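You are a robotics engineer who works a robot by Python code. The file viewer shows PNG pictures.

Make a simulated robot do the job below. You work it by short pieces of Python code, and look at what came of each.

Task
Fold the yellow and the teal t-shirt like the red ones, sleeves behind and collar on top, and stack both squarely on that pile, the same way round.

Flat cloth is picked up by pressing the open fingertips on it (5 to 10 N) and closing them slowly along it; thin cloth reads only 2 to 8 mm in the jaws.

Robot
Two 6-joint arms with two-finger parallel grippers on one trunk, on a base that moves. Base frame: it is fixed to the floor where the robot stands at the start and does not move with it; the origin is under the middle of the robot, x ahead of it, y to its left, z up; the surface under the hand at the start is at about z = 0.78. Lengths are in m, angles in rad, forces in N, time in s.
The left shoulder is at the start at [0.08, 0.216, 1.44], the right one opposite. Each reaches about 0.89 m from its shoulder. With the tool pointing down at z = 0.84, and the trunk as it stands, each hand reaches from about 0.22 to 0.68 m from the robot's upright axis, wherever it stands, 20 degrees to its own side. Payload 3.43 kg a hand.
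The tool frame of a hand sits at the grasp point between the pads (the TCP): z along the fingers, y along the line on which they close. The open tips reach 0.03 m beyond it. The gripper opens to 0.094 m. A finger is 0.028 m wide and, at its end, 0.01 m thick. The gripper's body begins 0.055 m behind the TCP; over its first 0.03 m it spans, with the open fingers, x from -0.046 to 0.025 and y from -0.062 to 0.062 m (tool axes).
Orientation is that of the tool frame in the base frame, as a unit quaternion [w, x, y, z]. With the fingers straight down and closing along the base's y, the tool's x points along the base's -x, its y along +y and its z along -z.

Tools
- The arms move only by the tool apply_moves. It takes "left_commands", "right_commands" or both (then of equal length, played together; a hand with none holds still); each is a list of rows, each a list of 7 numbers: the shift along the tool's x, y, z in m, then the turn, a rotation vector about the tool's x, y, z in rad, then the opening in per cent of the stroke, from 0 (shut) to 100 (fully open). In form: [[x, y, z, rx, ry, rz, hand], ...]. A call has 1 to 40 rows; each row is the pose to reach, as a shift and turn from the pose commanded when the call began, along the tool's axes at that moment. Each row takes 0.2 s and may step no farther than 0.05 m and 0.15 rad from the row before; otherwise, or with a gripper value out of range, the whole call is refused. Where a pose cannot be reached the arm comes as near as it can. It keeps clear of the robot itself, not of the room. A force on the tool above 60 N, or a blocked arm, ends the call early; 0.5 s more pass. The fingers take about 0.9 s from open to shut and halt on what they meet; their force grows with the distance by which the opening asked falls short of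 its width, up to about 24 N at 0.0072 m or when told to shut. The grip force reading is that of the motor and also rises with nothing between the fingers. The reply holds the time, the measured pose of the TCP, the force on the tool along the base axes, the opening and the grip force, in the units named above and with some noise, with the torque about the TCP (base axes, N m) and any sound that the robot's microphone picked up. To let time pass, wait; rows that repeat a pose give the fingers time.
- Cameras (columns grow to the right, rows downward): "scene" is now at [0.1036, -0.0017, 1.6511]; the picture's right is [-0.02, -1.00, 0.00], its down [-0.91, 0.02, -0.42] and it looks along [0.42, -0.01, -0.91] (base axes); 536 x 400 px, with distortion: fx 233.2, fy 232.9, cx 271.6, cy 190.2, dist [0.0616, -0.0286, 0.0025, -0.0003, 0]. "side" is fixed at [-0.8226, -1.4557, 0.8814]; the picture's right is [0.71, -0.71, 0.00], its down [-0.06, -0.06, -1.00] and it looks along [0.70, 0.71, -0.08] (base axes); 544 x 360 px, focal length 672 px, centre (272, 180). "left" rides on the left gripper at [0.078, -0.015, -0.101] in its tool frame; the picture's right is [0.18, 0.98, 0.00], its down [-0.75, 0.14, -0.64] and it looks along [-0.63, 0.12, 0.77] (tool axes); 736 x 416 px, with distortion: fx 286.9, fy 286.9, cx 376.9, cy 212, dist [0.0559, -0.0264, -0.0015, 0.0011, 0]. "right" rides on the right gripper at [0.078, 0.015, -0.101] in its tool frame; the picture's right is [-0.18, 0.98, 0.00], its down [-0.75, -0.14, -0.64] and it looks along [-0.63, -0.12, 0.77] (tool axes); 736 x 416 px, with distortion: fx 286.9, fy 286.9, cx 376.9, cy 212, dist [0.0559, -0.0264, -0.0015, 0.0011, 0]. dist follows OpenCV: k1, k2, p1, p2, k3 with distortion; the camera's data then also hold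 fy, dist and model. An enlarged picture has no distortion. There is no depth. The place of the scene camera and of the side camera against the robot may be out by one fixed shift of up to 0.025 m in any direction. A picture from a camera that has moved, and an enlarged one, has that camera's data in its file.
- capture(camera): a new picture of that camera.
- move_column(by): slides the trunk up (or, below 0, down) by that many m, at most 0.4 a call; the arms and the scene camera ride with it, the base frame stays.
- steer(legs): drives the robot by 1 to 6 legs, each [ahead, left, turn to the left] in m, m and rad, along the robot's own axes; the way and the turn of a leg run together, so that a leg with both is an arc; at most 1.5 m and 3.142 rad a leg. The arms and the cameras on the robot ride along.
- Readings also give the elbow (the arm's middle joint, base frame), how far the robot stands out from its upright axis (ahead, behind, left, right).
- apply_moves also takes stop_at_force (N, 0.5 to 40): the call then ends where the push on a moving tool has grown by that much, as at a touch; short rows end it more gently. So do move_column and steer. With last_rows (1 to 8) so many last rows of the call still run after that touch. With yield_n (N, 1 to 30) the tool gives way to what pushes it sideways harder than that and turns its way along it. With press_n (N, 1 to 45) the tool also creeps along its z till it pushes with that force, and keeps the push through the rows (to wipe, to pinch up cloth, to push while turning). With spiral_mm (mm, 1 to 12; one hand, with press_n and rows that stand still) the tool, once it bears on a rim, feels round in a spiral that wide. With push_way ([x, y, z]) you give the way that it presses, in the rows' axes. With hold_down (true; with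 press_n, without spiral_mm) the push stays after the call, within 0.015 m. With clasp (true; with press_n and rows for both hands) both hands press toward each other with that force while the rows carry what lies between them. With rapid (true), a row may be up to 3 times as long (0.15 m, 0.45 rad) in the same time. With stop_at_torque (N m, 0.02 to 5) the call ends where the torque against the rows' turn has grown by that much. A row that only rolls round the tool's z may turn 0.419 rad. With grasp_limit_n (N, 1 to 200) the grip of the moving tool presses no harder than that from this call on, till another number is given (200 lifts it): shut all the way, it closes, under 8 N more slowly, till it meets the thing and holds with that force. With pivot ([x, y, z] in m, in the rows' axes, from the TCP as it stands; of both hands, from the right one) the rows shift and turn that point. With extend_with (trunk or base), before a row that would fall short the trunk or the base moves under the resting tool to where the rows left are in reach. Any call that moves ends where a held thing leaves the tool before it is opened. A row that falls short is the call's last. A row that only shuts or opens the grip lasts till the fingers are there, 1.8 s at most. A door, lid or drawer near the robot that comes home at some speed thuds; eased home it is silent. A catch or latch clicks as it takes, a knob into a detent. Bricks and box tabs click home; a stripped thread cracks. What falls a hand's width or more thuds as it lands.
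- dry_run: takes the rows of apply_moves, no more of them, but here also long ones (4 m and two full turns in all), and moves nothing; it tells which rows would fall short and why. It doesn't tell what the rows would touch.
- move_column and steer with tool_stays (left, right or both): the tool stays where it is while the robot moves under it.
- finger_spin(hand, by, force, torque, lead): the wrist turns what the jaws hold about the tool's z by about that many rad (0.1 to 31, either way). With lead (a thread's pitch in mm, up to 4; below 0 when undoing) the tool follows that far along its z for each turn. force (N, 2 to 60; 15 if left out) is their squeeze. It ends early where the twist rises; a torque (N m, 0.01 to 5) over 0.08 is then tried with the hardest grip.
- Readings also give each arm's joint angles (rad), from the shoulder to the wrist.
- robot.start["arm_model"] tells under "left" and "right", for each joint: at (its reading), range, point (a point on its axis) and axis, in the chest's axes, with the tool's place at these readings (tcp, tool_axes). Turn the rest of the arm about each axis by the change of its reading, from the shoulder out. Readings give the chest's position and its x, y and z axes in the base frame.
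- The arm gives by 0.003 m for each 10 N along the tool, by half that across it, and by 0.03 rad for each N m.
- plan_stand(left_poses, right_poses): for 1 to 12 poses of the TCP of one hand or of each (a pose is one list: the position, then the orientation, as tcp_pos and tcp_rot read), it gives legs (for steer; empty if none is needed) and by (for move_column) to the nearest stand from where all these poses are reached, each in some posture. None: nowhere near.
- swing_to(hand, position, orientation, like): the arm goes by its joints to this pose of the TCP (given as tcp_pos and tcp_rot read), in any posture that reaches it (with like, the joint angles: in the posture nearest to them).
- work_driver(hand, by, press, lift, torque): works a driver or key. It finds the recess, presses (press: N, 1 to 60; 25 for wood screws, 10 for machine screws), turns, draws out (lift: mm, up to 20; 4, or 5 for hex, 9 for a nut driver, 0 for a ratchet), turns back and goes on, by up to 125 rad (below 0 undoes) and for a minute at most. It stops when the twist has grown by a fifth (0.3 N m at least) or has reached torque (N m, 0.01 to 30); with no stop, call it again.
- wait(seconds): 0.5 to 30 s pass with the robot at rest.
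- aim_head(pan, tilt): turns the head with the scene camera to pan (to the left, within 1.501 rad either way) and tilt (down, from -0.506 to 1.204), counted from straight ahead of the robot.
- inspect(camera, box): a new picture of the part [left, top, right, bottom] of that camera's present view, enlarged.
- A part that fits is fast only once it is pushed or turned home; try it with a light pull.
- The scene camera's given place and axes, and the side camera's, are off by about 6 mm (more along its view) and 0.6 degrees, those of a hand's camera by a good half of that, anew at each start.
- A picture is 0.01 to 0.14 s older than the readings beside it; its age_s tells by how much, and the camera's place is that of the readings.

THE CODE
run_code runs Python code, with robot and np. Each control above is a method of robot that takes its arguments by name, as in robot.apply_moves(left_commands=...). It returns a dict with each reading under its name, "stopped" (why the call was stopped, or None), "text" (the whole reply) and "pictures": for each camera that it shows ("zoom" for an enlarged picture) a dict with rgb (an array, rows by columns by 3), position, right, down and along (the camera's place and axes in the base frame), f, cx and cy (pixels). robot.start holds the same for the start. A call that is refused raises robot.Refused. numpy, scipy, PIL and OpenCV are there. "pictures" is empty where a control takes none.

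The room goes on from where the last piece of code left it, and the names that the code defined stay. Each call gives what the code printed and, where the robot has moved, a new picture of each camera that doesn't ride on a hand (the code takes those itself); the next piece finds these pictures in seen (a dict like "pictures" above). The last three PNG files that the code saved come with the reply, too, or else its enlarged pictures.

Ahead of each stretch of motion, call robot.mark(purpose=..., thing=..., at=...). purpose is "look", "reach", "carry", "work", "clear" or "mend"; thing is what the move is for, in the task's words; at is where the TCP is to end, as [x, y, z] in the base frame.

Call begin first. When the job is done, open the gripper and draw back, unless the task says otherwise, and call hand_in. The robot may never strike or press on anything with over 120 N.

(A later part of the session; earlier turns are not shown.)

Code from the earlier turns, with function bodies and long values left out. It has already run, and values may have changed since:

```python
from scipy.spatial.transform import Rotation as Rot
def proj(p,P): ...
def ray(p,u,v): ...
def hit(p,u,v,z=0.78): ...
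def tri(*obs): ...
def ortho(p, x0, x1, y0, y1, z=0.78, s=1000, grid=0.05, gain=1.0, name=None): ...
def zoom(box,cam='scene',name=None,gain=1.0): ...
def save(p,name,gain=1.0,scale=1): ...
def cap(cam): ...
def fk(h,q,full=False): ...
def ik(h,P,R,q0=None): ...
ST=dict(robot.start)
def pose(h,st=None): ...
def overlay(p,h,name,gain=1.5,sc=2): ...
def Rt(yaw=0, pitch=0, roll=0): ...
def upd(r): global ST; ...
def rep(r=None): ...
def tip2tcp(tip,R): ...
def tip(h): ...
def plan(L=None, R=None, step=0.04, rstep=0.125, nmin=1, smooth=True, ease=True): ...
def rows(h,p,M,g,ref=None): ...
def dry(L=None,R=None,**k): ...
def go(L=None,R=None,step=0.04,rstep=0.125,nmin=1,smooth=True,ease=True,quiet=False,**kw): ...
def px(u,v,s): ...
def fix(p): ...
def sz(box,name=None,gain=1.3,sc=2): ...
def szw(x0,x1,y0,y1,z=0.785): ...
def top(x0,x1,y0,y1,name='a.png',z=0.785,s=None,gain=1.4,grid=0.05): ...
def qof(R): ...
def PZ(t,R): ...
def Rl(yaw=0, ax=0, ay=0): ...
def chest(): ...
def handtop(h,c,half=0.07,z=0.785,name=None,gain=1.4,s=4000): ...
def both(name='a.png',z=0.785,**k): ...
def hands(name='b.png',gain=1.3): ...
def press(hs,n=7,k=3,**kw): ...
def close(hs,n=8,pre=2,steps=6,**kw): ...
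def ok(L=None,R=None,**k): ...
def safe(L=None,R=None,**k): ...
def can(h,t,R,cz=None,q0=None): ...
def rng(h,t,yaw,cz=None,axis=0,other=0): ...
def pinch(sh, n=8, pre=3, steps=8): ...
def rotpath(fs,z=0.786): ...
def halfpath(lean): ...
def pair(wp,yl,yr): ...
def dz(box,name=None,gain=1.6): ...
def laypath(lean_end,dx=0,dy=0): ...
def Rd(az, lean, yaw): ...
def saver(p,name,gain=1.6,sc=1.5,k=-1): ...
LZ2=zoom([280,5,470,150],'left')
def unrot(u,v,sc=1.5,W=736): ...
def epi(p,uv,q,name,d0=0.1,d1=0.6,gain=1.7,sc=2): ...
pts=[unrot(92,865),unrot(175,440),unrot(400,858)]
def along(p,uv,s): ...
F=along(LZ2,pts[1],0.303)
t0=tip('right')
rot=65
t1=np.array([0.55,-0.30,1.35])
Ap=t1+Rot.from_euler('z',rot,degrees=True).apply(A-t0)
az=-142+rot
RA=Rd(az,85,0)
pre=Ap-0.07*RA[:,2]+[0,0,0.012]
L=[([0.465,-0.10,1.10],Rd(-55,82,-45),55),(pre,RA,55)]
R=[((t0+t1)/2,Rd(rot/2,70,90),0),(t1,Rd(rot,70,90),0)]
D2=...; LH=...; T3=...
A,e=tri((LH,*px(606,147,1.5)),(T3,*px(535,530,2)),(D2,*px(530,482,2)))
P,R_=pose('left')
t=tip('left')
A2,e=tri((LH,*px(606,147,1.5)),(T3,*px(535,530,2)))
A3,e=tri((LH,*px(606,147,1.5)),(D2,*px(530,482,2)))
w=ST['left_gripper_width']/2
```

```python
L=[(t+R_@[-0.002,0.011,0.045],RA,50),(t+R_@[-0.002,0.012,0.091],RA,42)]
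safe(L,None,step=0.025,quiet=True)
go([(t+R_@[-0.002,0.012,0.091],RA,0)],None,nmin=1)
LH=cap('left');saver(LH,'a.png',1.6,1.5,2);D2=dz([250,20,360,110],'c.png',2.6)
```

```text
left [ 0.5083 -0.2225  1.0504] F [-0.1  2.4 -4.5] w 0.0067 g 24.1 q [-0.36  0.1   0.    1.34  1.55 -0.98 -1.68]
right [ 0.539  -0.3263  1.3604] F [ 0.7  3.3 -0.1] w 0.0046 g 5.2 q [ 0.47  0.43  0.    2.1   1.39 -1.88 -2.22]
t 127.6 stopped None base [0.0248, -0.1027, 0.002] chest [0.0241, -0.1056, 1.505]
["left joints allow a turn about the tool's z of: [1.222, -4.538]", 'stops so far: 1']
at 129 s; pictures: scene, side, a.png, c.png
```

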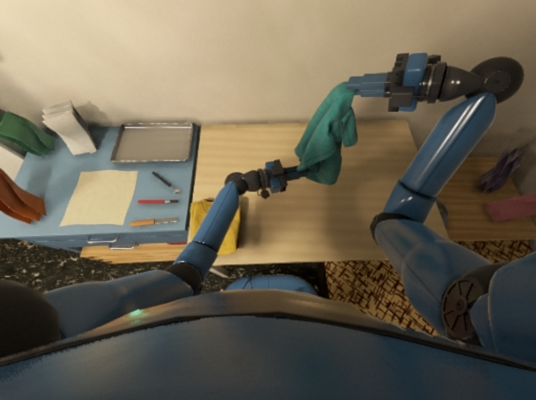

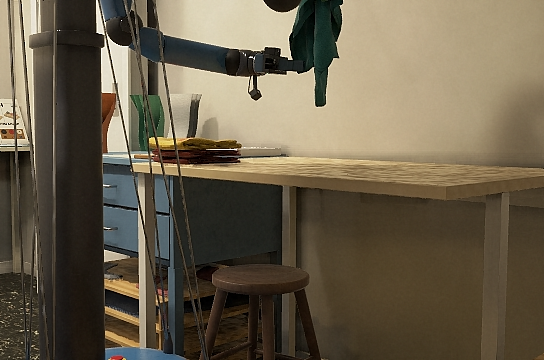

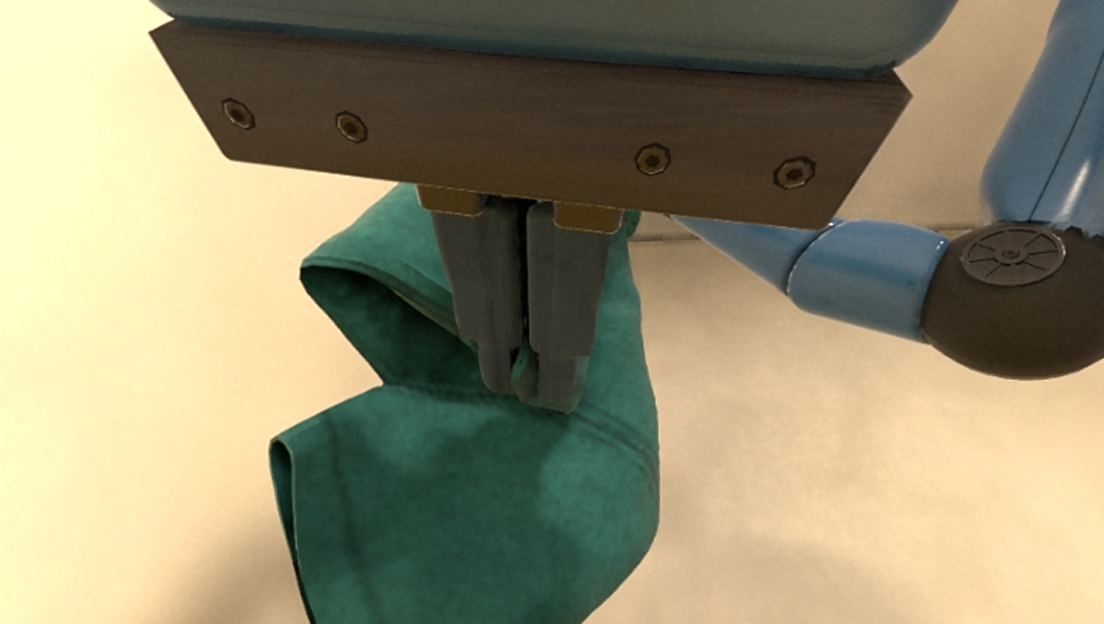

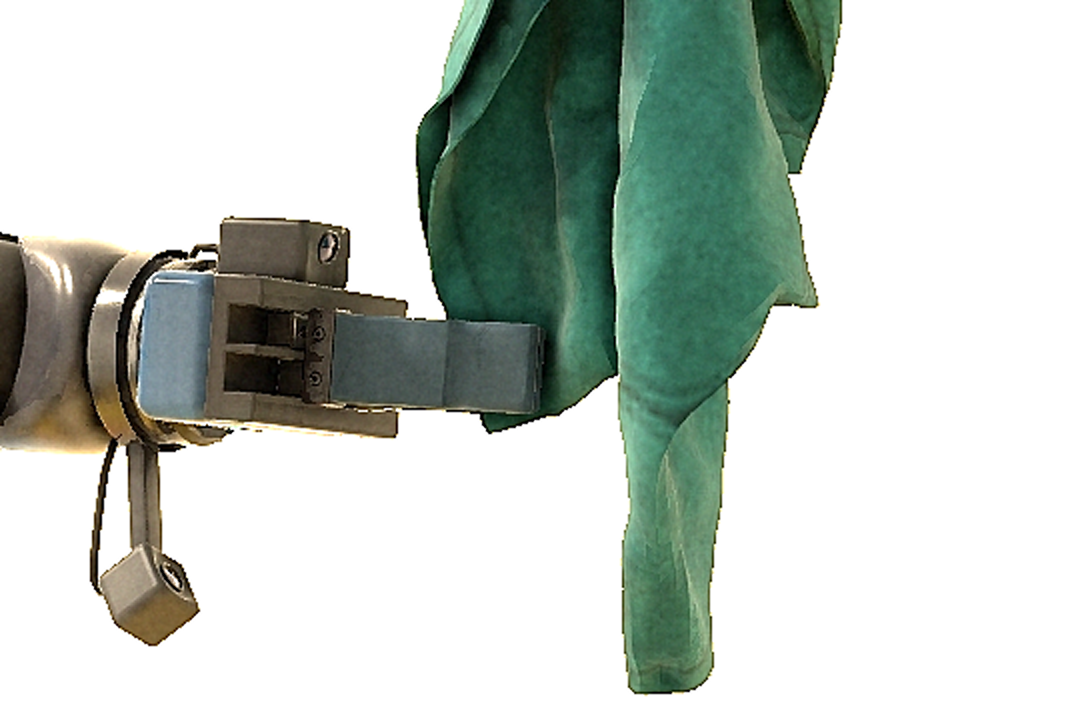

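```python
robot.mark(purpose='work',thing='teal t-shirt',at=[0.56,-0.085,1.36])
L=[([0.53,-0.14,1.12],Rd(-65,85,-20),0),([0.565,-0.09,1.24],Rd(-45,78,-60),0),([0.59,-0.10,1.35],Rd(-30,70,-90),0)]
R=[([0.56,-0.31,1.35],Rd(55,70,90),0),([0.58,-0.33,1.35],Rd(42,70,90),0),([0.59,-0.36,1.35],Rd(30,70,90),0)]
if safe(L,R,step=0.035,rstep=0.11):
    T3=sz([230,40,400,190],'b.png',1.7);D2=dz([230,0,400,130],'c.png',2.6);hands('a.png',1.8)
```

```text
left [ 0.5657 -0.0856  1.3602] F [-1.   0.1 -3.9] w 0.0067 g 24.2 q [-0.32  0.27  0.    2.4   0.19 -1.45 -1.66]
right [ 0.5659 -0.3749  1.3607] F [ 1.1  2.1 -0.5] w 0.0046 g 5.7 q [ 0.47  0.31  0.    2.33  0.91 -1.62 -1.99]
t 134.6 stopped None base [0.0248, -0.1027, 0.002] chest [0.0243, -0.1059, 1.505]
["left joints allow a turn about the tool's z of: [1.222, -4.538]", "right joints allow a turn about the tool's z of: [4.887, -0.873]", 'stops so far: 1']
at 137 s; pictures: scene, side, b.png, c.png, a.png
```

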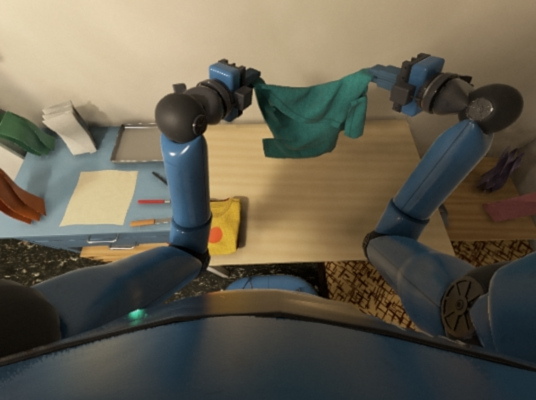

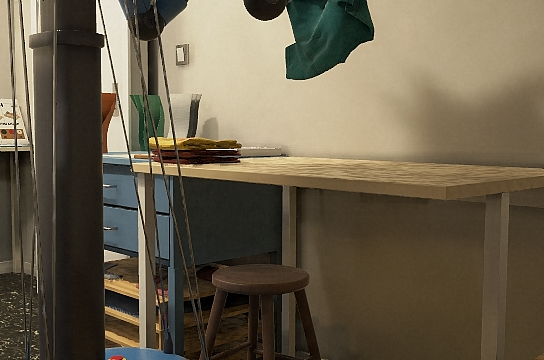

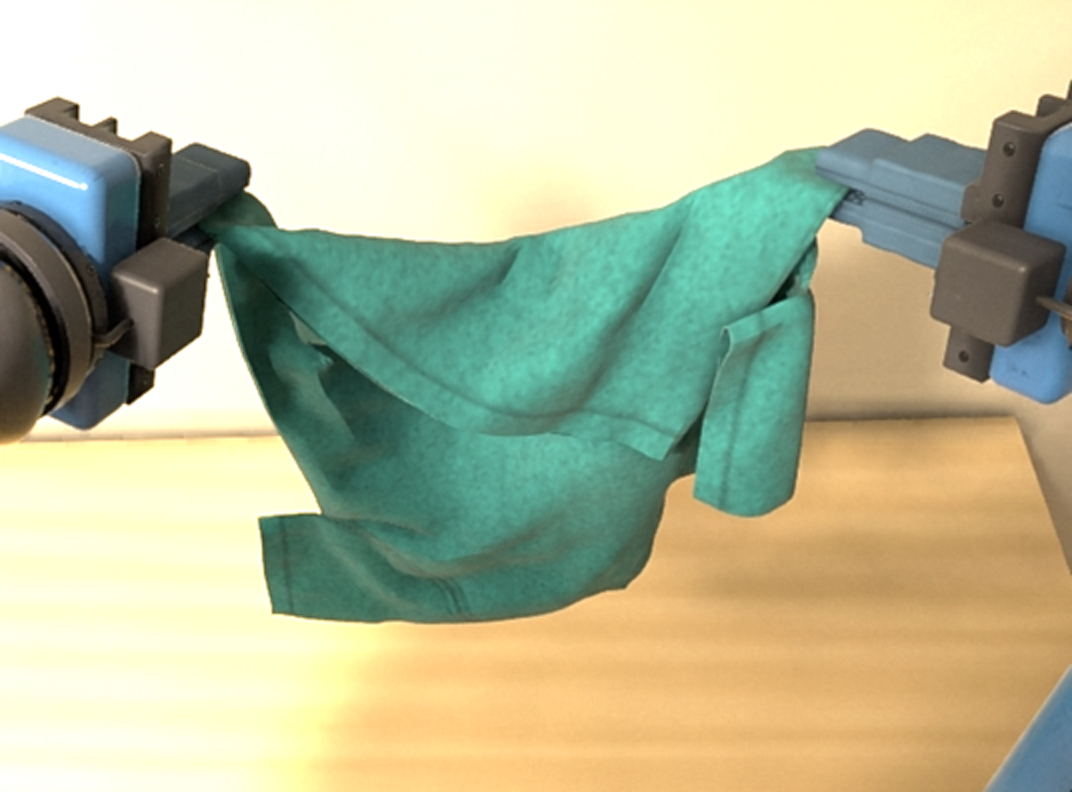

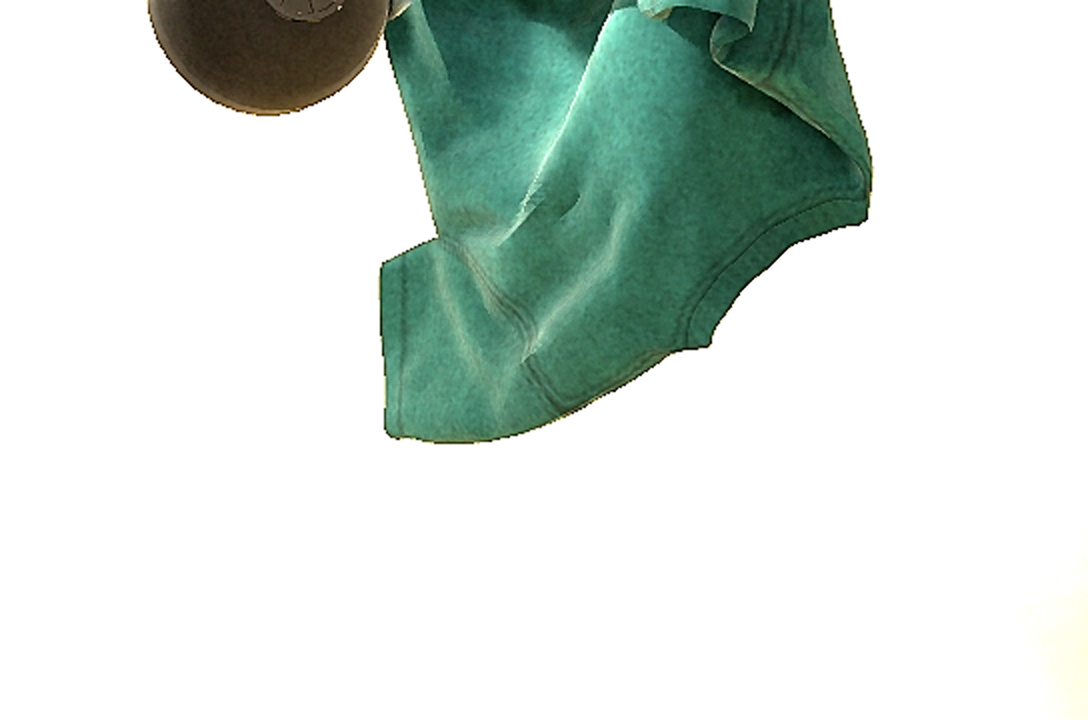

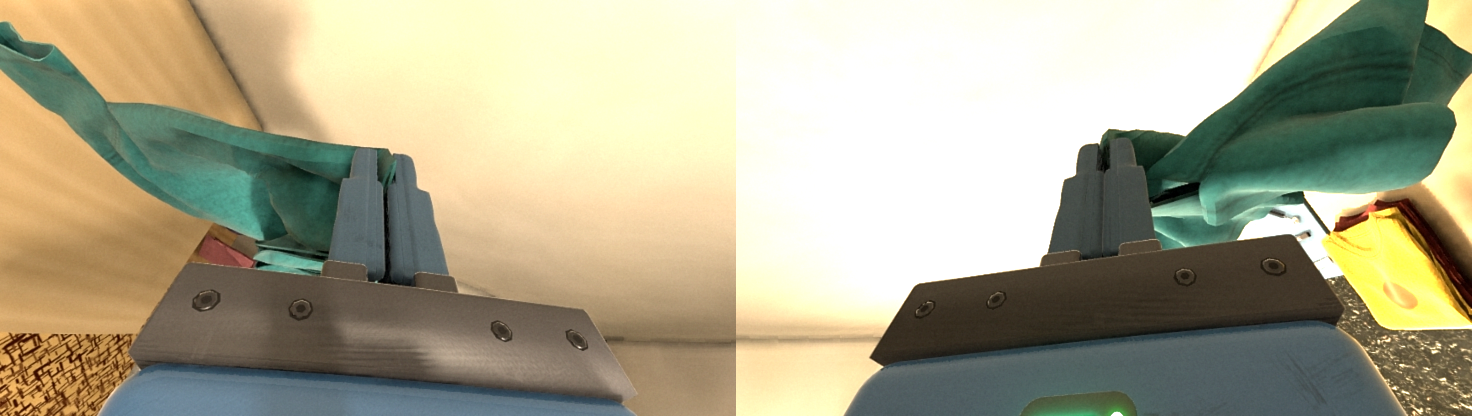

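```python
robot.mark(purpose='work',thing='teal t-shirt',at=[0.50,-0.36,1.08])
L=[([0.59,-0.12,1.355],Rd(-30,70,-90),0),([0.59,-0.14,1.36],None,0)]
R=[([0.58,-0.34,1.20],Rd(40,75,70),0),([0.57,-0.25,1.09],Rd(50,80,45),0)]
if safe(L,R,step=0.04,quiet=True):
    R=[([0.565,-0.255,1.085],Rd(50,80,42),45),([0.51,-0.33,1.07],Rd(52,82,25),55)]
    safe(None,R,step=0.025)
    upd(robot.wait(seconds=0.5))
    T3=sz([240,50,350,210],'b.png',1.7);D2=dz([230,0,400,150],'c.png',2.6);RH=cap('right');saver(RH,'a.png',1.6,1.5,2)
```

```text
left [ 0.5656 -0.1257  1.3701] F [ 0.9  1.9 -2.8] w 0.0067 g 23.6 q [-0.44  0.32  0.    2.35  0.08 -1.46 -1.6 ]
right [ 0.4919 -0.3542  1.0752] F [2.  4.8 0.2] w 0.0516 g 0.0 q [ 0.63 -0.08  0.    1.65  1.43 -1.54 -2.01]
t 142.6 stopped None base [0.0248, -0.1027, 0.002] chest [0.0241, -0.1057, 1.505]
["right joints allow a turn about the tool's z of: [4.887, -0.873]", 'stops so far: 1']
at 146 s; pictures: scene, side, b.png, c.png, a.png
```

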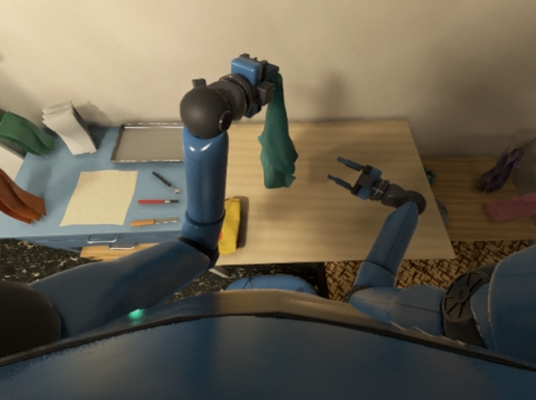

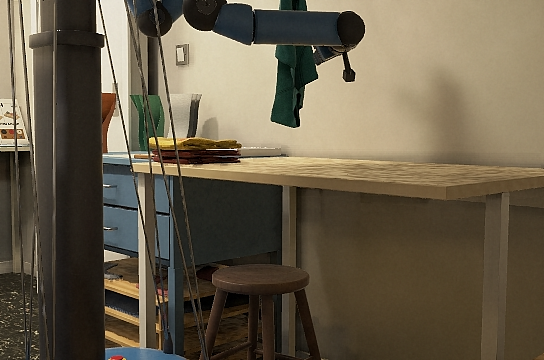

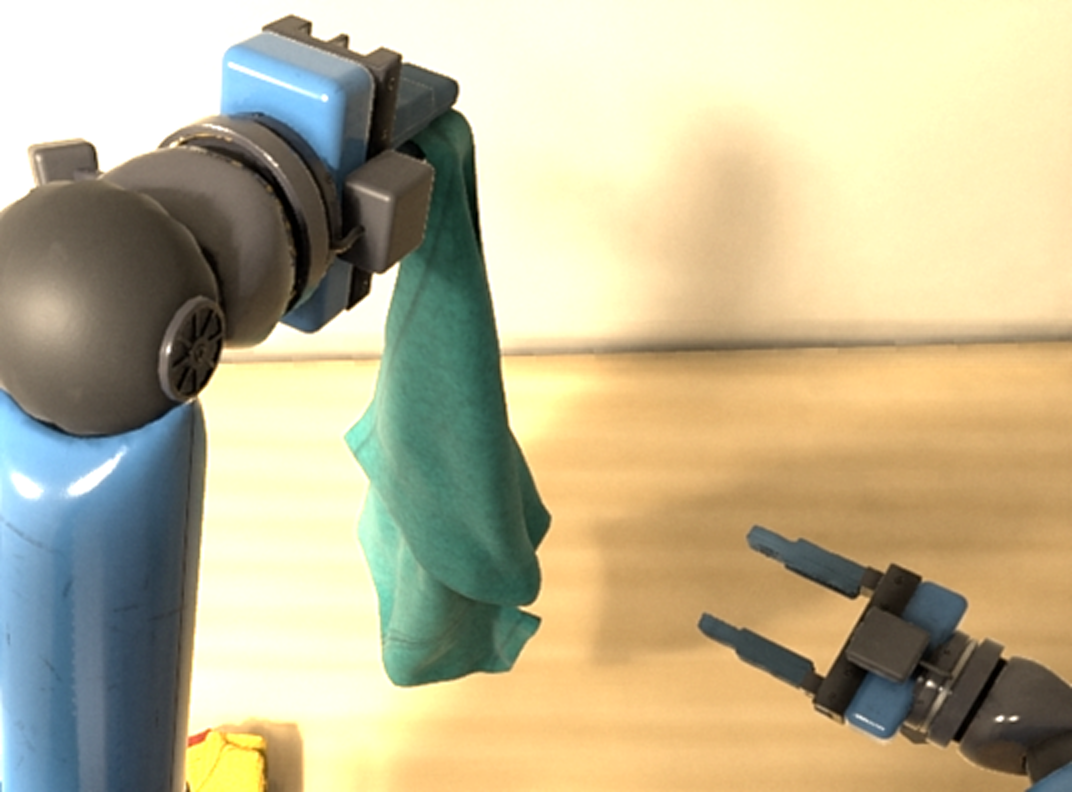

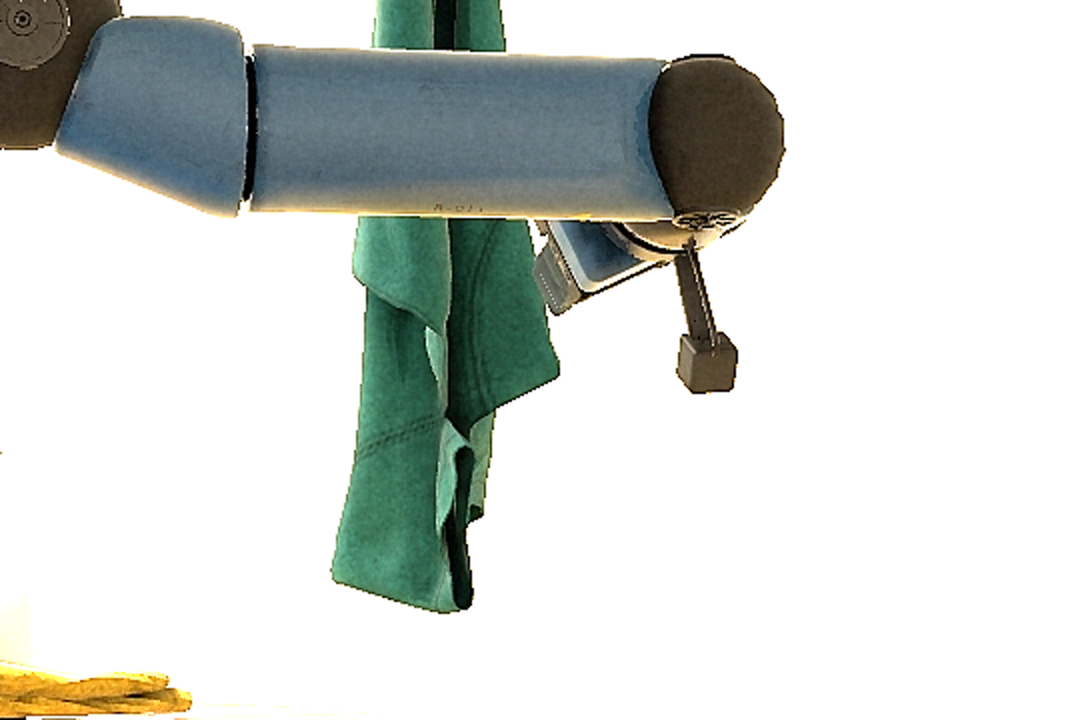

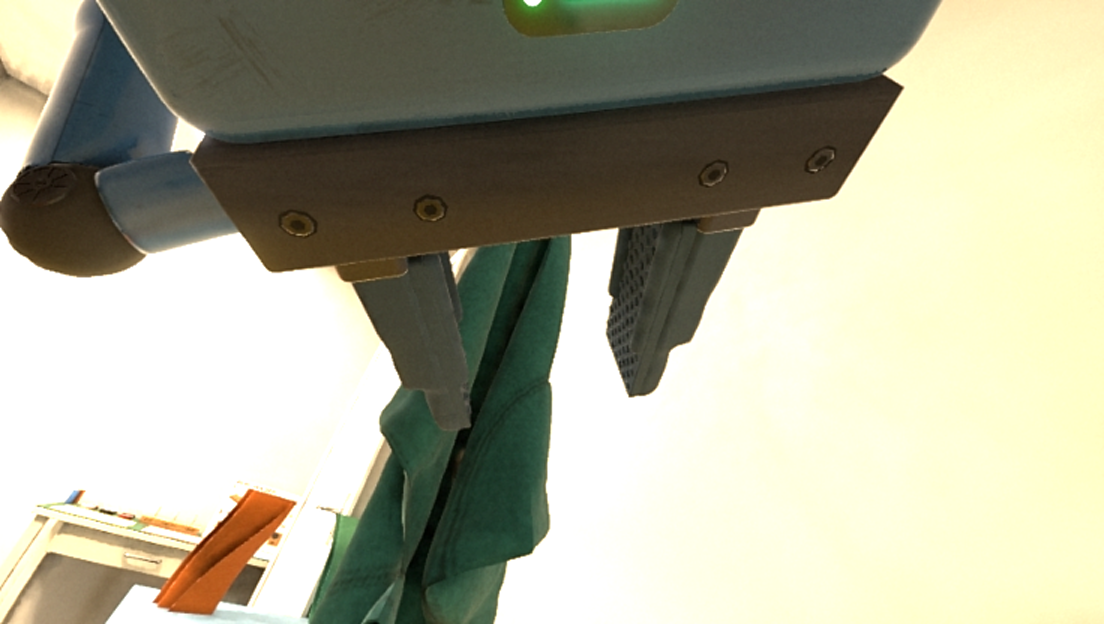

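```python
LH=cap('left');save(LH,'a.png',1.8,1.5)
T3=sz([250,120,310,195],'b.png',1.7)
```

```text
at 146 s; pictures: a.png, b.png
```

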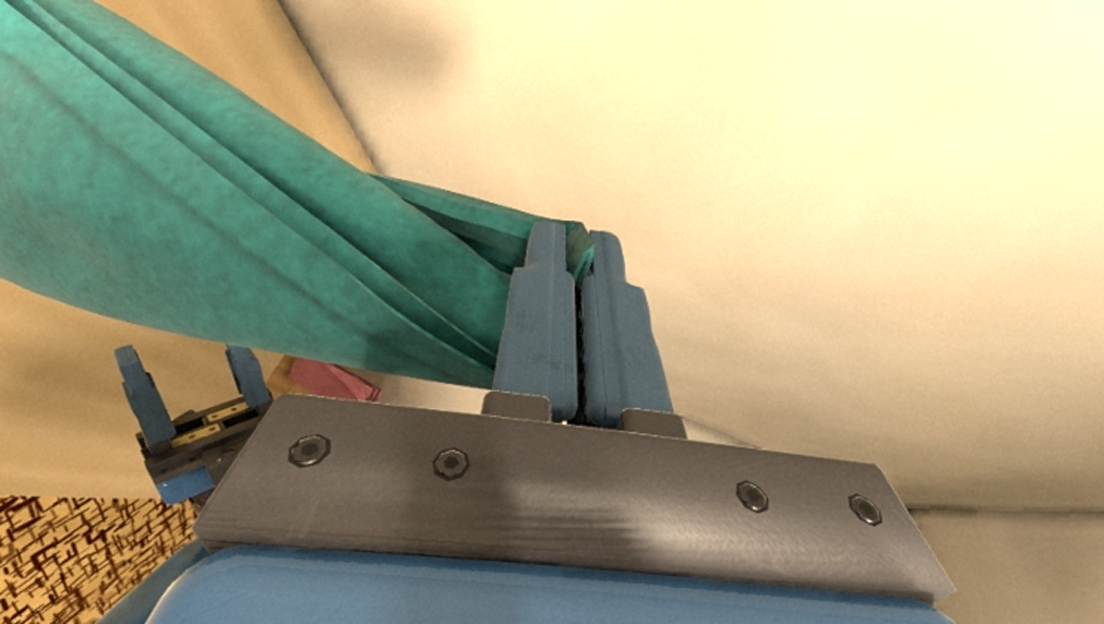

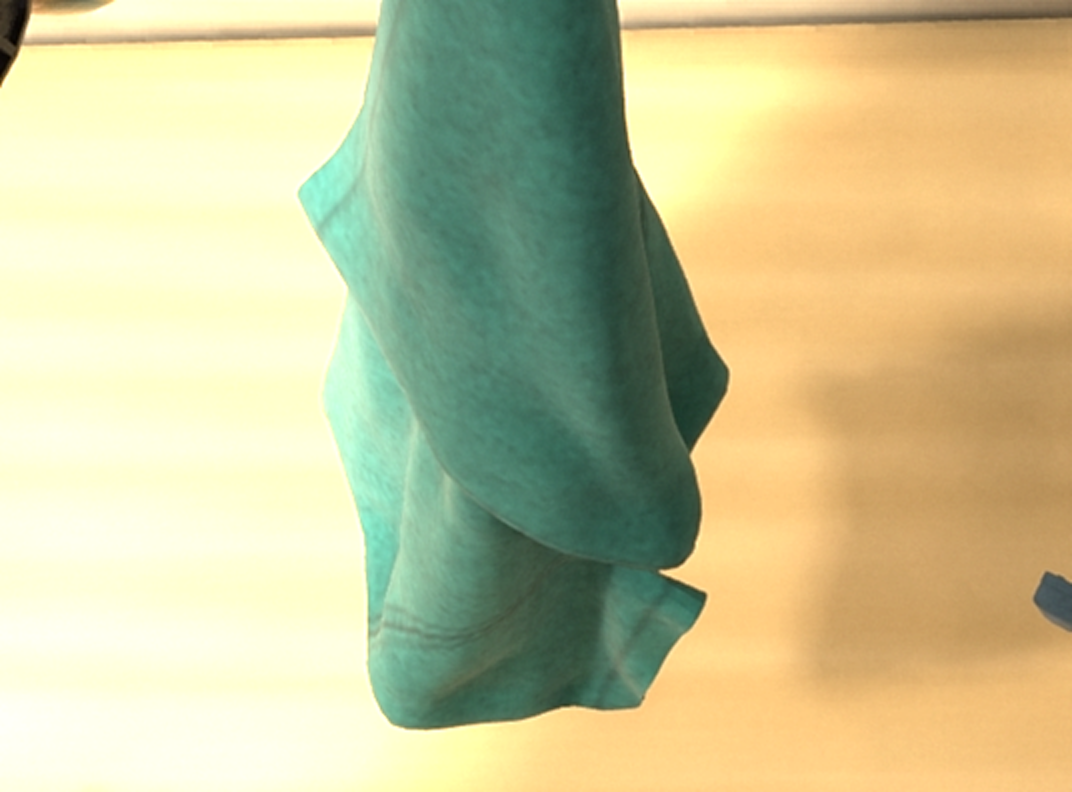

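```python
print(hit(T3,150,96,1.06),tip('left'))
for t_ in([0.62,-0.14,1.29],[0.66,-0.14,1.29],[0.70,-0.14,1.29],[0.73,-0.14,1.29]):
    print(t_,[l for l in range(10,75,5) if can('left',t_,Rd(-24,l,0))[1]<0.0005])
```

```text
[ 0.64322291 -0.09053794  1.06      ] [ 0.59004105 -0.13965119  1.35984333]
[0.62, -0.14, 1.29] [35, 40, 45, 50, 55, 60, 65, 70]
[0.66, -0.14, 1.29] [30, 35, 40, 45, 50, 55, 60, 65, 70]
[0.7, -0.14, 1.29] [20, 25, 30, 35, 40, 45, 50, 55, 60, 65, 70]
[0.73, -0.14, 1.29] [10, 15, 20, 25, 30, 35, 40, 45, 50, 55, 60, 65, 70]
at 146 s; pictures: none, as the robot has not moved
```

```python
robot.mark(purpose='reach',thing='teal t-shirt',at=[0.59,-0.18,1.0])
L=[([0.65,-0.14,1.315],Rd(-26,42,-80),0),([0.68,-0.14,1.295],Rd(-24,28,-20),0),([0.68,-0.14,1.295],Rd(-24,28,54),0)]
R=[([0.505,-0.31,1.05],Rd(45,84,15),55),([0.51,-0.28,1.02],Rd(38,85,5),55),([0.52,-0.245,1.005],Rd(33,85,0),55)]
if safe(L,R,rstep=0.12):
    upd(robot.wait(seconds=0.5))
    T3=sz([240,70,340,210],'b.png',1.7);D2=dz([250,0,400,140],'c.png',2.6);RH=cap('right');saver(RH,'a.png',1.6,1.5,2)
```

```text
left [ 0.6673 -0.1338  1.3214] F [ 0.1  1.5 -1.7] w 0.0065 g 23.9 q [-0.41  0.8   0.    1.65  0.   -1.96  0.94]
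right [ 0.4954 -0.2614  1.0075] F [ 2.4  1.3 -0.2] w 0.0516 g 0.0 q [ 0.23 -0.29  0.    1.59  1.72 -0.81 -1.87]
t 151.4 stopped None base [0.0248, -0.1027, 0.002] chest [0.0241, -0.1056, 1.505]
["left joints allow a turn about the tool's z of: [3.84, -1.92]", "right joints allow a turn about the tool's z of: [4.887, -1.047]", 'stops so far: 1']
at 154 s; pictures: scene, side, b.png, c.png, a.png
```

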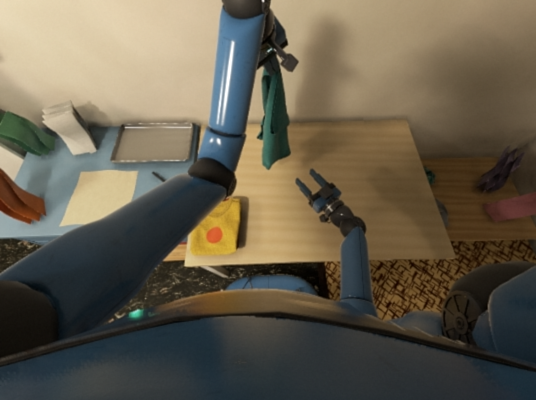

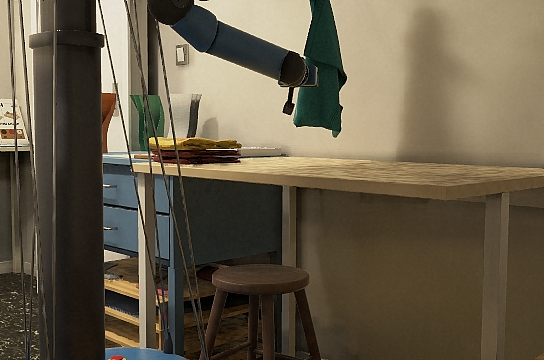

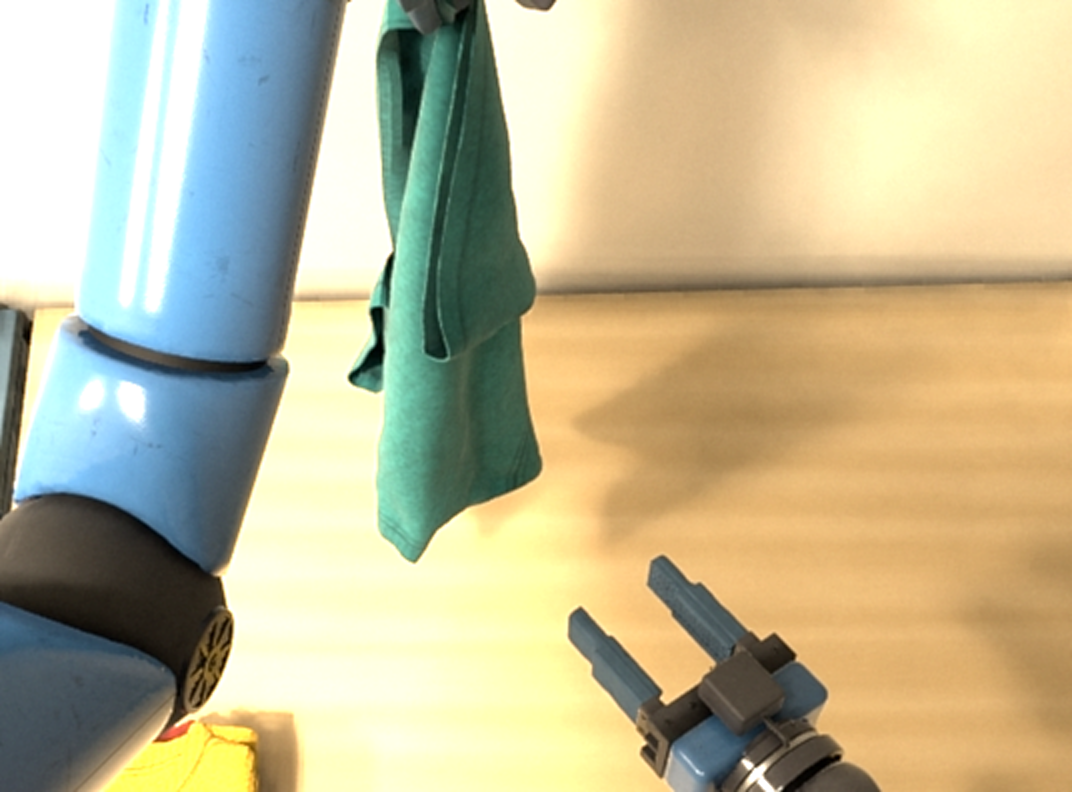

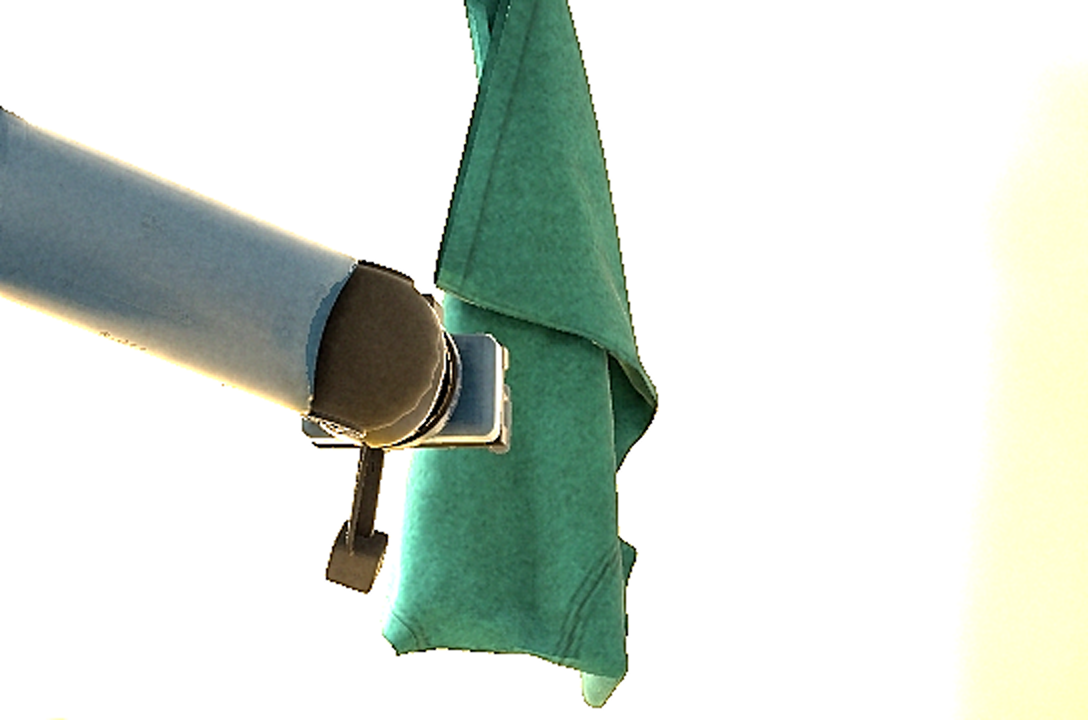

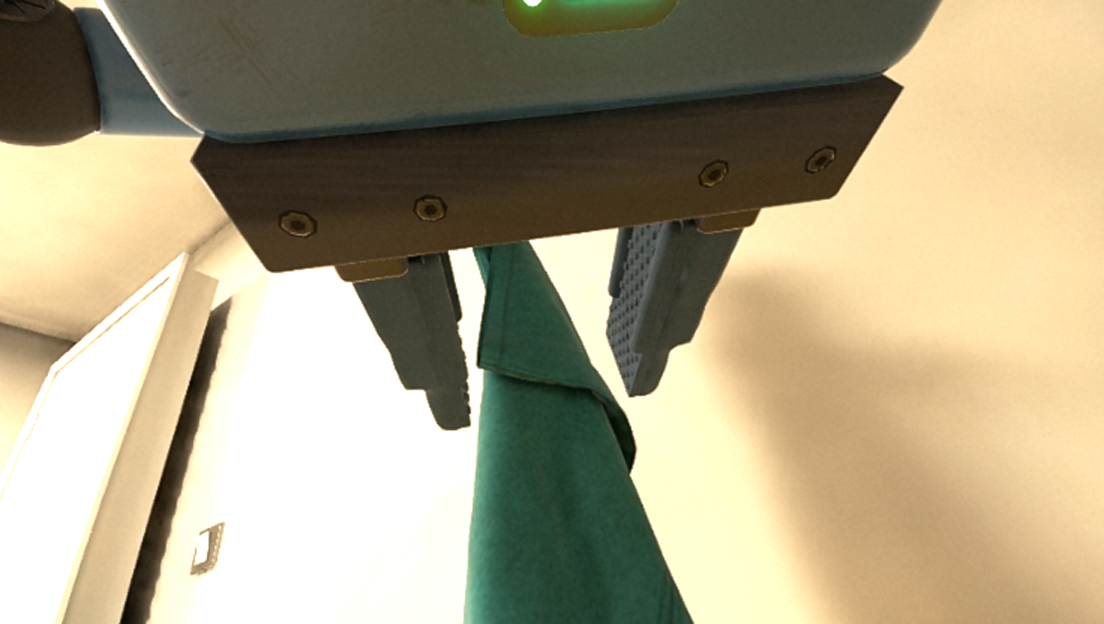

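```python
def un2(u,v): return px(1103-u,623-v,1.5)
B,e=tri((T3,*px(441,359,2)),(D2,*px(438,284,2)),(RH,*un2(478,366)));print(B,e)
print('seam',tri((T3,*px(533,300,2)),(D2,*px(612,348,2)),(RH,*un2(597,388))))
print('hem up',tri((T3,*px(452,150,2)),(D2,*px(470,120,2))))
print('collar',tri((T3,*px(414,561,2)),(D2,*px(398,654,2))))
T4=sz([255,85,300,150],'a.png',1.9);RZ=zoom([360,200,470,300],'right');saver(RZ,'b.png',2.2,1.5,2)
```

```text
[ 0.63309692 -0.14069851  1.0914635 ] [array([-2.2,  1.5]), array([2.2, 0.5]), array([-0.3,  1.6])]
seam (array([ 0.70217687, -0.20322151,  1.06179406]), [array([0.3, 0.4]), array([-2.4, -4.4]), array([-3.2, -3.8])])
hem up (array([ 0.67469435, -0.13997066,  1.19530396]), [array([-9.1, 11.1]), array([10.8, -7.3])])
collar (array([ 0.61739053, -0.12381937,  0.88556405]), [array([-0.5,  0.6]), array([ 1.1, -0.3])])
at 156 s; pictures: a.png, b.png
```

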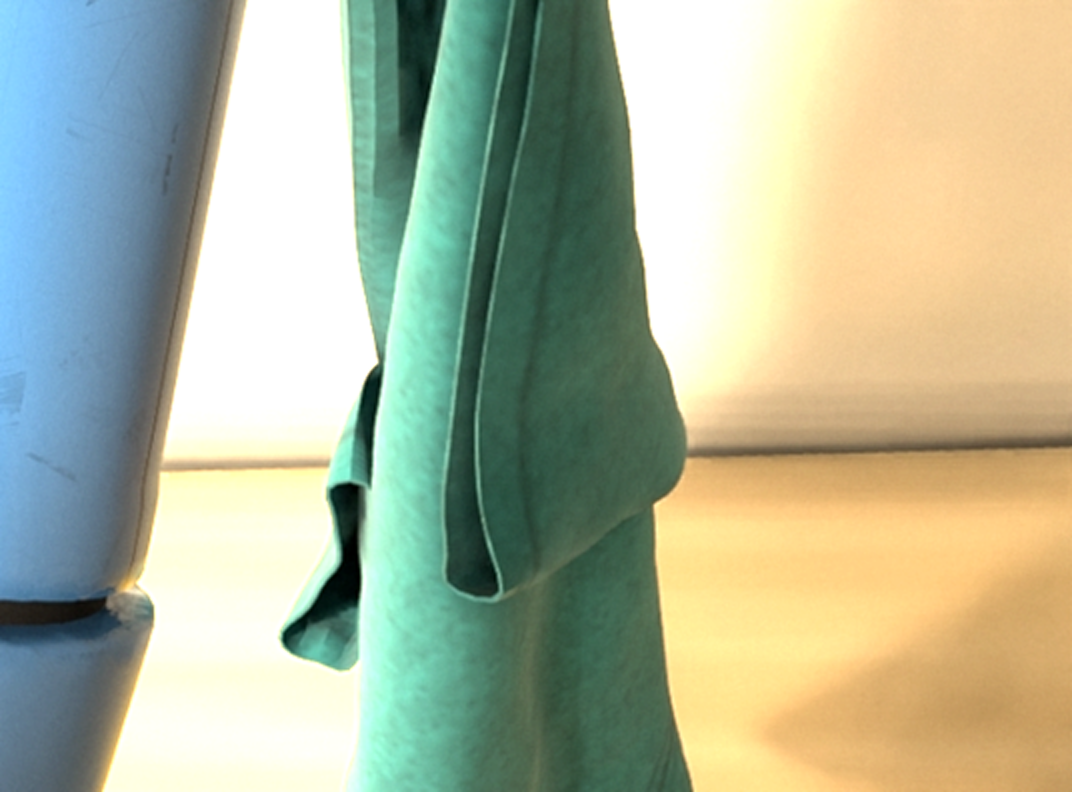

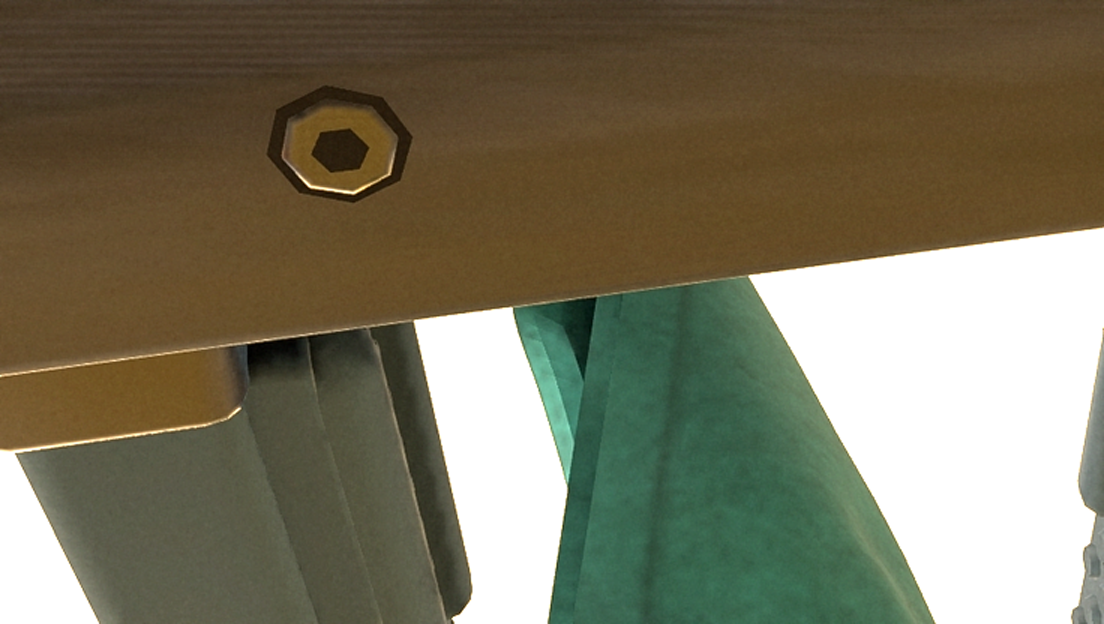

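```python
LH=cap('left');save(LH,'a.png',1.8,1.5)
T4=sz([235,30,315,130],'b.png',1.9)
D2=dz([290,0,360,70],'c.png',2.6)
```

```text
at 156 s; pictures: a.png, b.png, c.png
```

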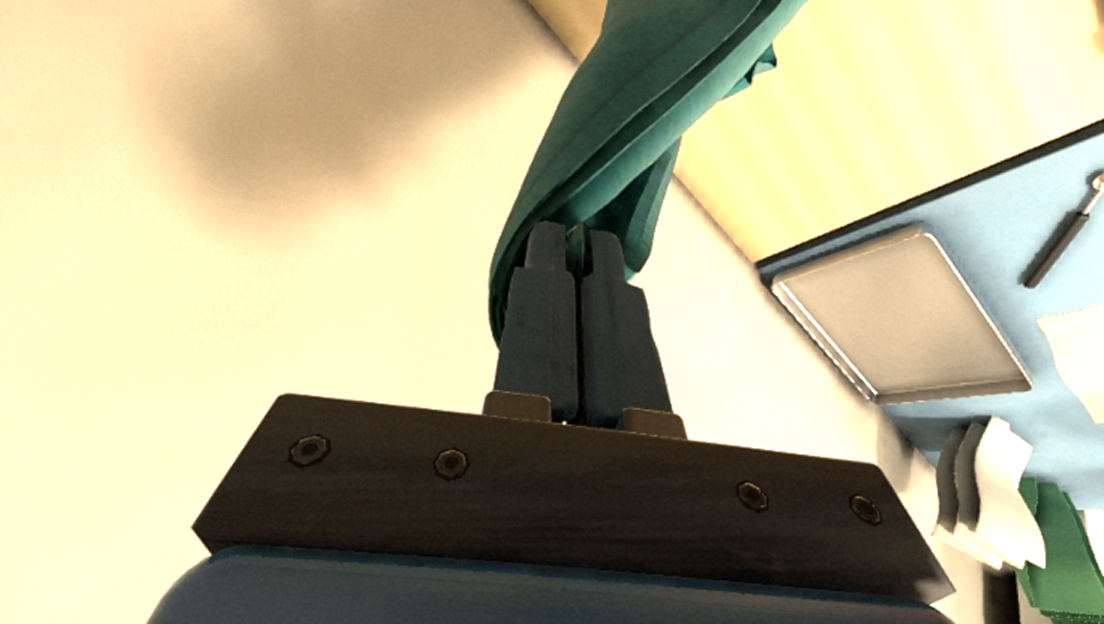

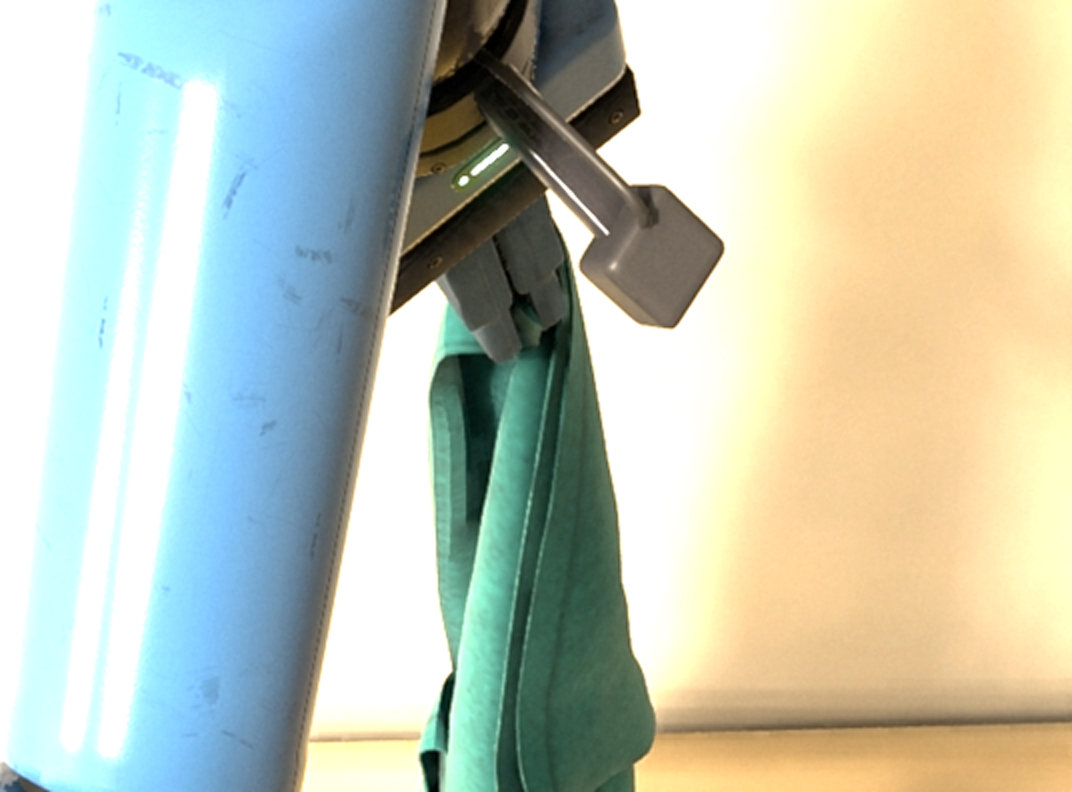

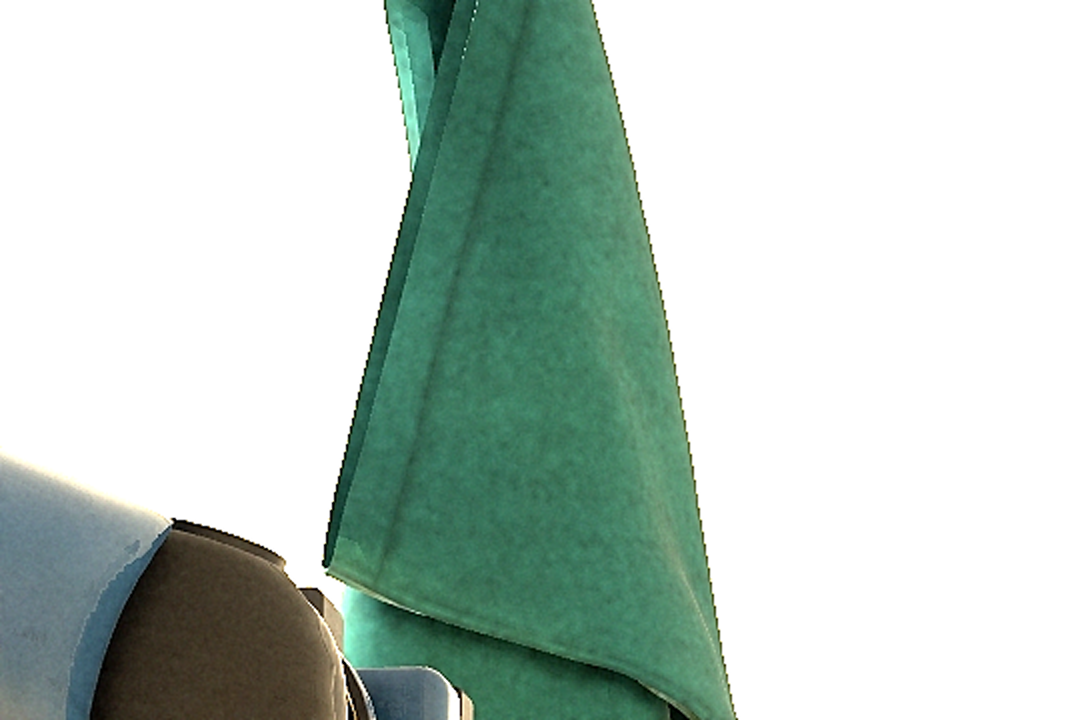

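```python
print(ST['left_elbow'])
RB=Rd(-28,78,0);upv=-RB[:,0];pre=B+0.017*upv-0.045*RB[:,2];print(pre)
R=[([0.555,-0.17,1.06],Rd(5,82,0),42),(pre,RB,34)]
if safe(None,R):
    T3=sz([240,85,300,165],'b.png',1.7);D2=dz([270,10,360,90],'c.png',2.6);RH=cap('right');saver(RH,'a.png',1.6,1.5,2)
```

```text
[0.367, -0.004, 1.281]
[ 0.59735331 -0.12169329  1.11744803]
right hand would fall short: row 3, 4, 5, 6 (row 3: the arm can't take that pose from this posture; short by 0.008 m and 0.035 rad; another posture of the arm reaches the last pose; with extend_with the robot looks for a place from which the rows are in reach)
NOT RUN
at 156 s; pictures: scene, side
```

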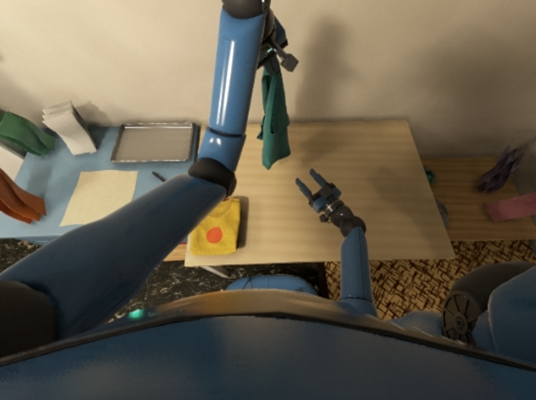

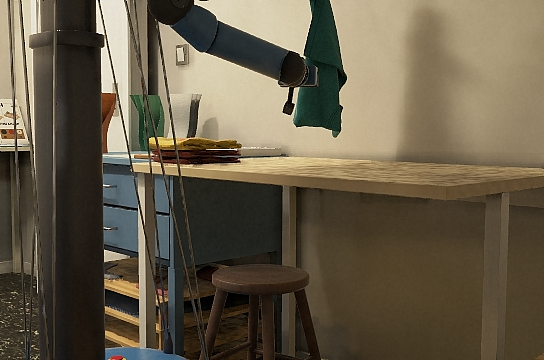

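```python
RB=Rd(-28,70,0);upv=-RB[:,0];pre=B+0.017*upv-0.045*RB[:,2];print(pre)
R=[([0.535,-0.21,1.05],Rd(22,62,0),48),([0.56,-0.16,1.09],Rd(-3,57,0),42),(pre,RB,34)]
if safe(None,R,rstep=0.1):
    T3=sz([240,85,300,165],'b.png',1.7);D2=dz([270,10,360,90],'c.png',2.6);RH=cap('right');saver(RH,'a.png',1.6,1.5,2)
```

```text
[ 0.60089421 -0.12357602  1.12282918]
right hand would fall short: row 11, 12, 13, 14 (row 11: the arm would meet the other arm; short by 0.004 m and 0.017 rad; the last pose is in reach with the trunk moved by -0.5 m; with extend_with the robot looks for a place from which the rows are in reach)
NOT RUN
at 156 s; pictures: scene, side
```

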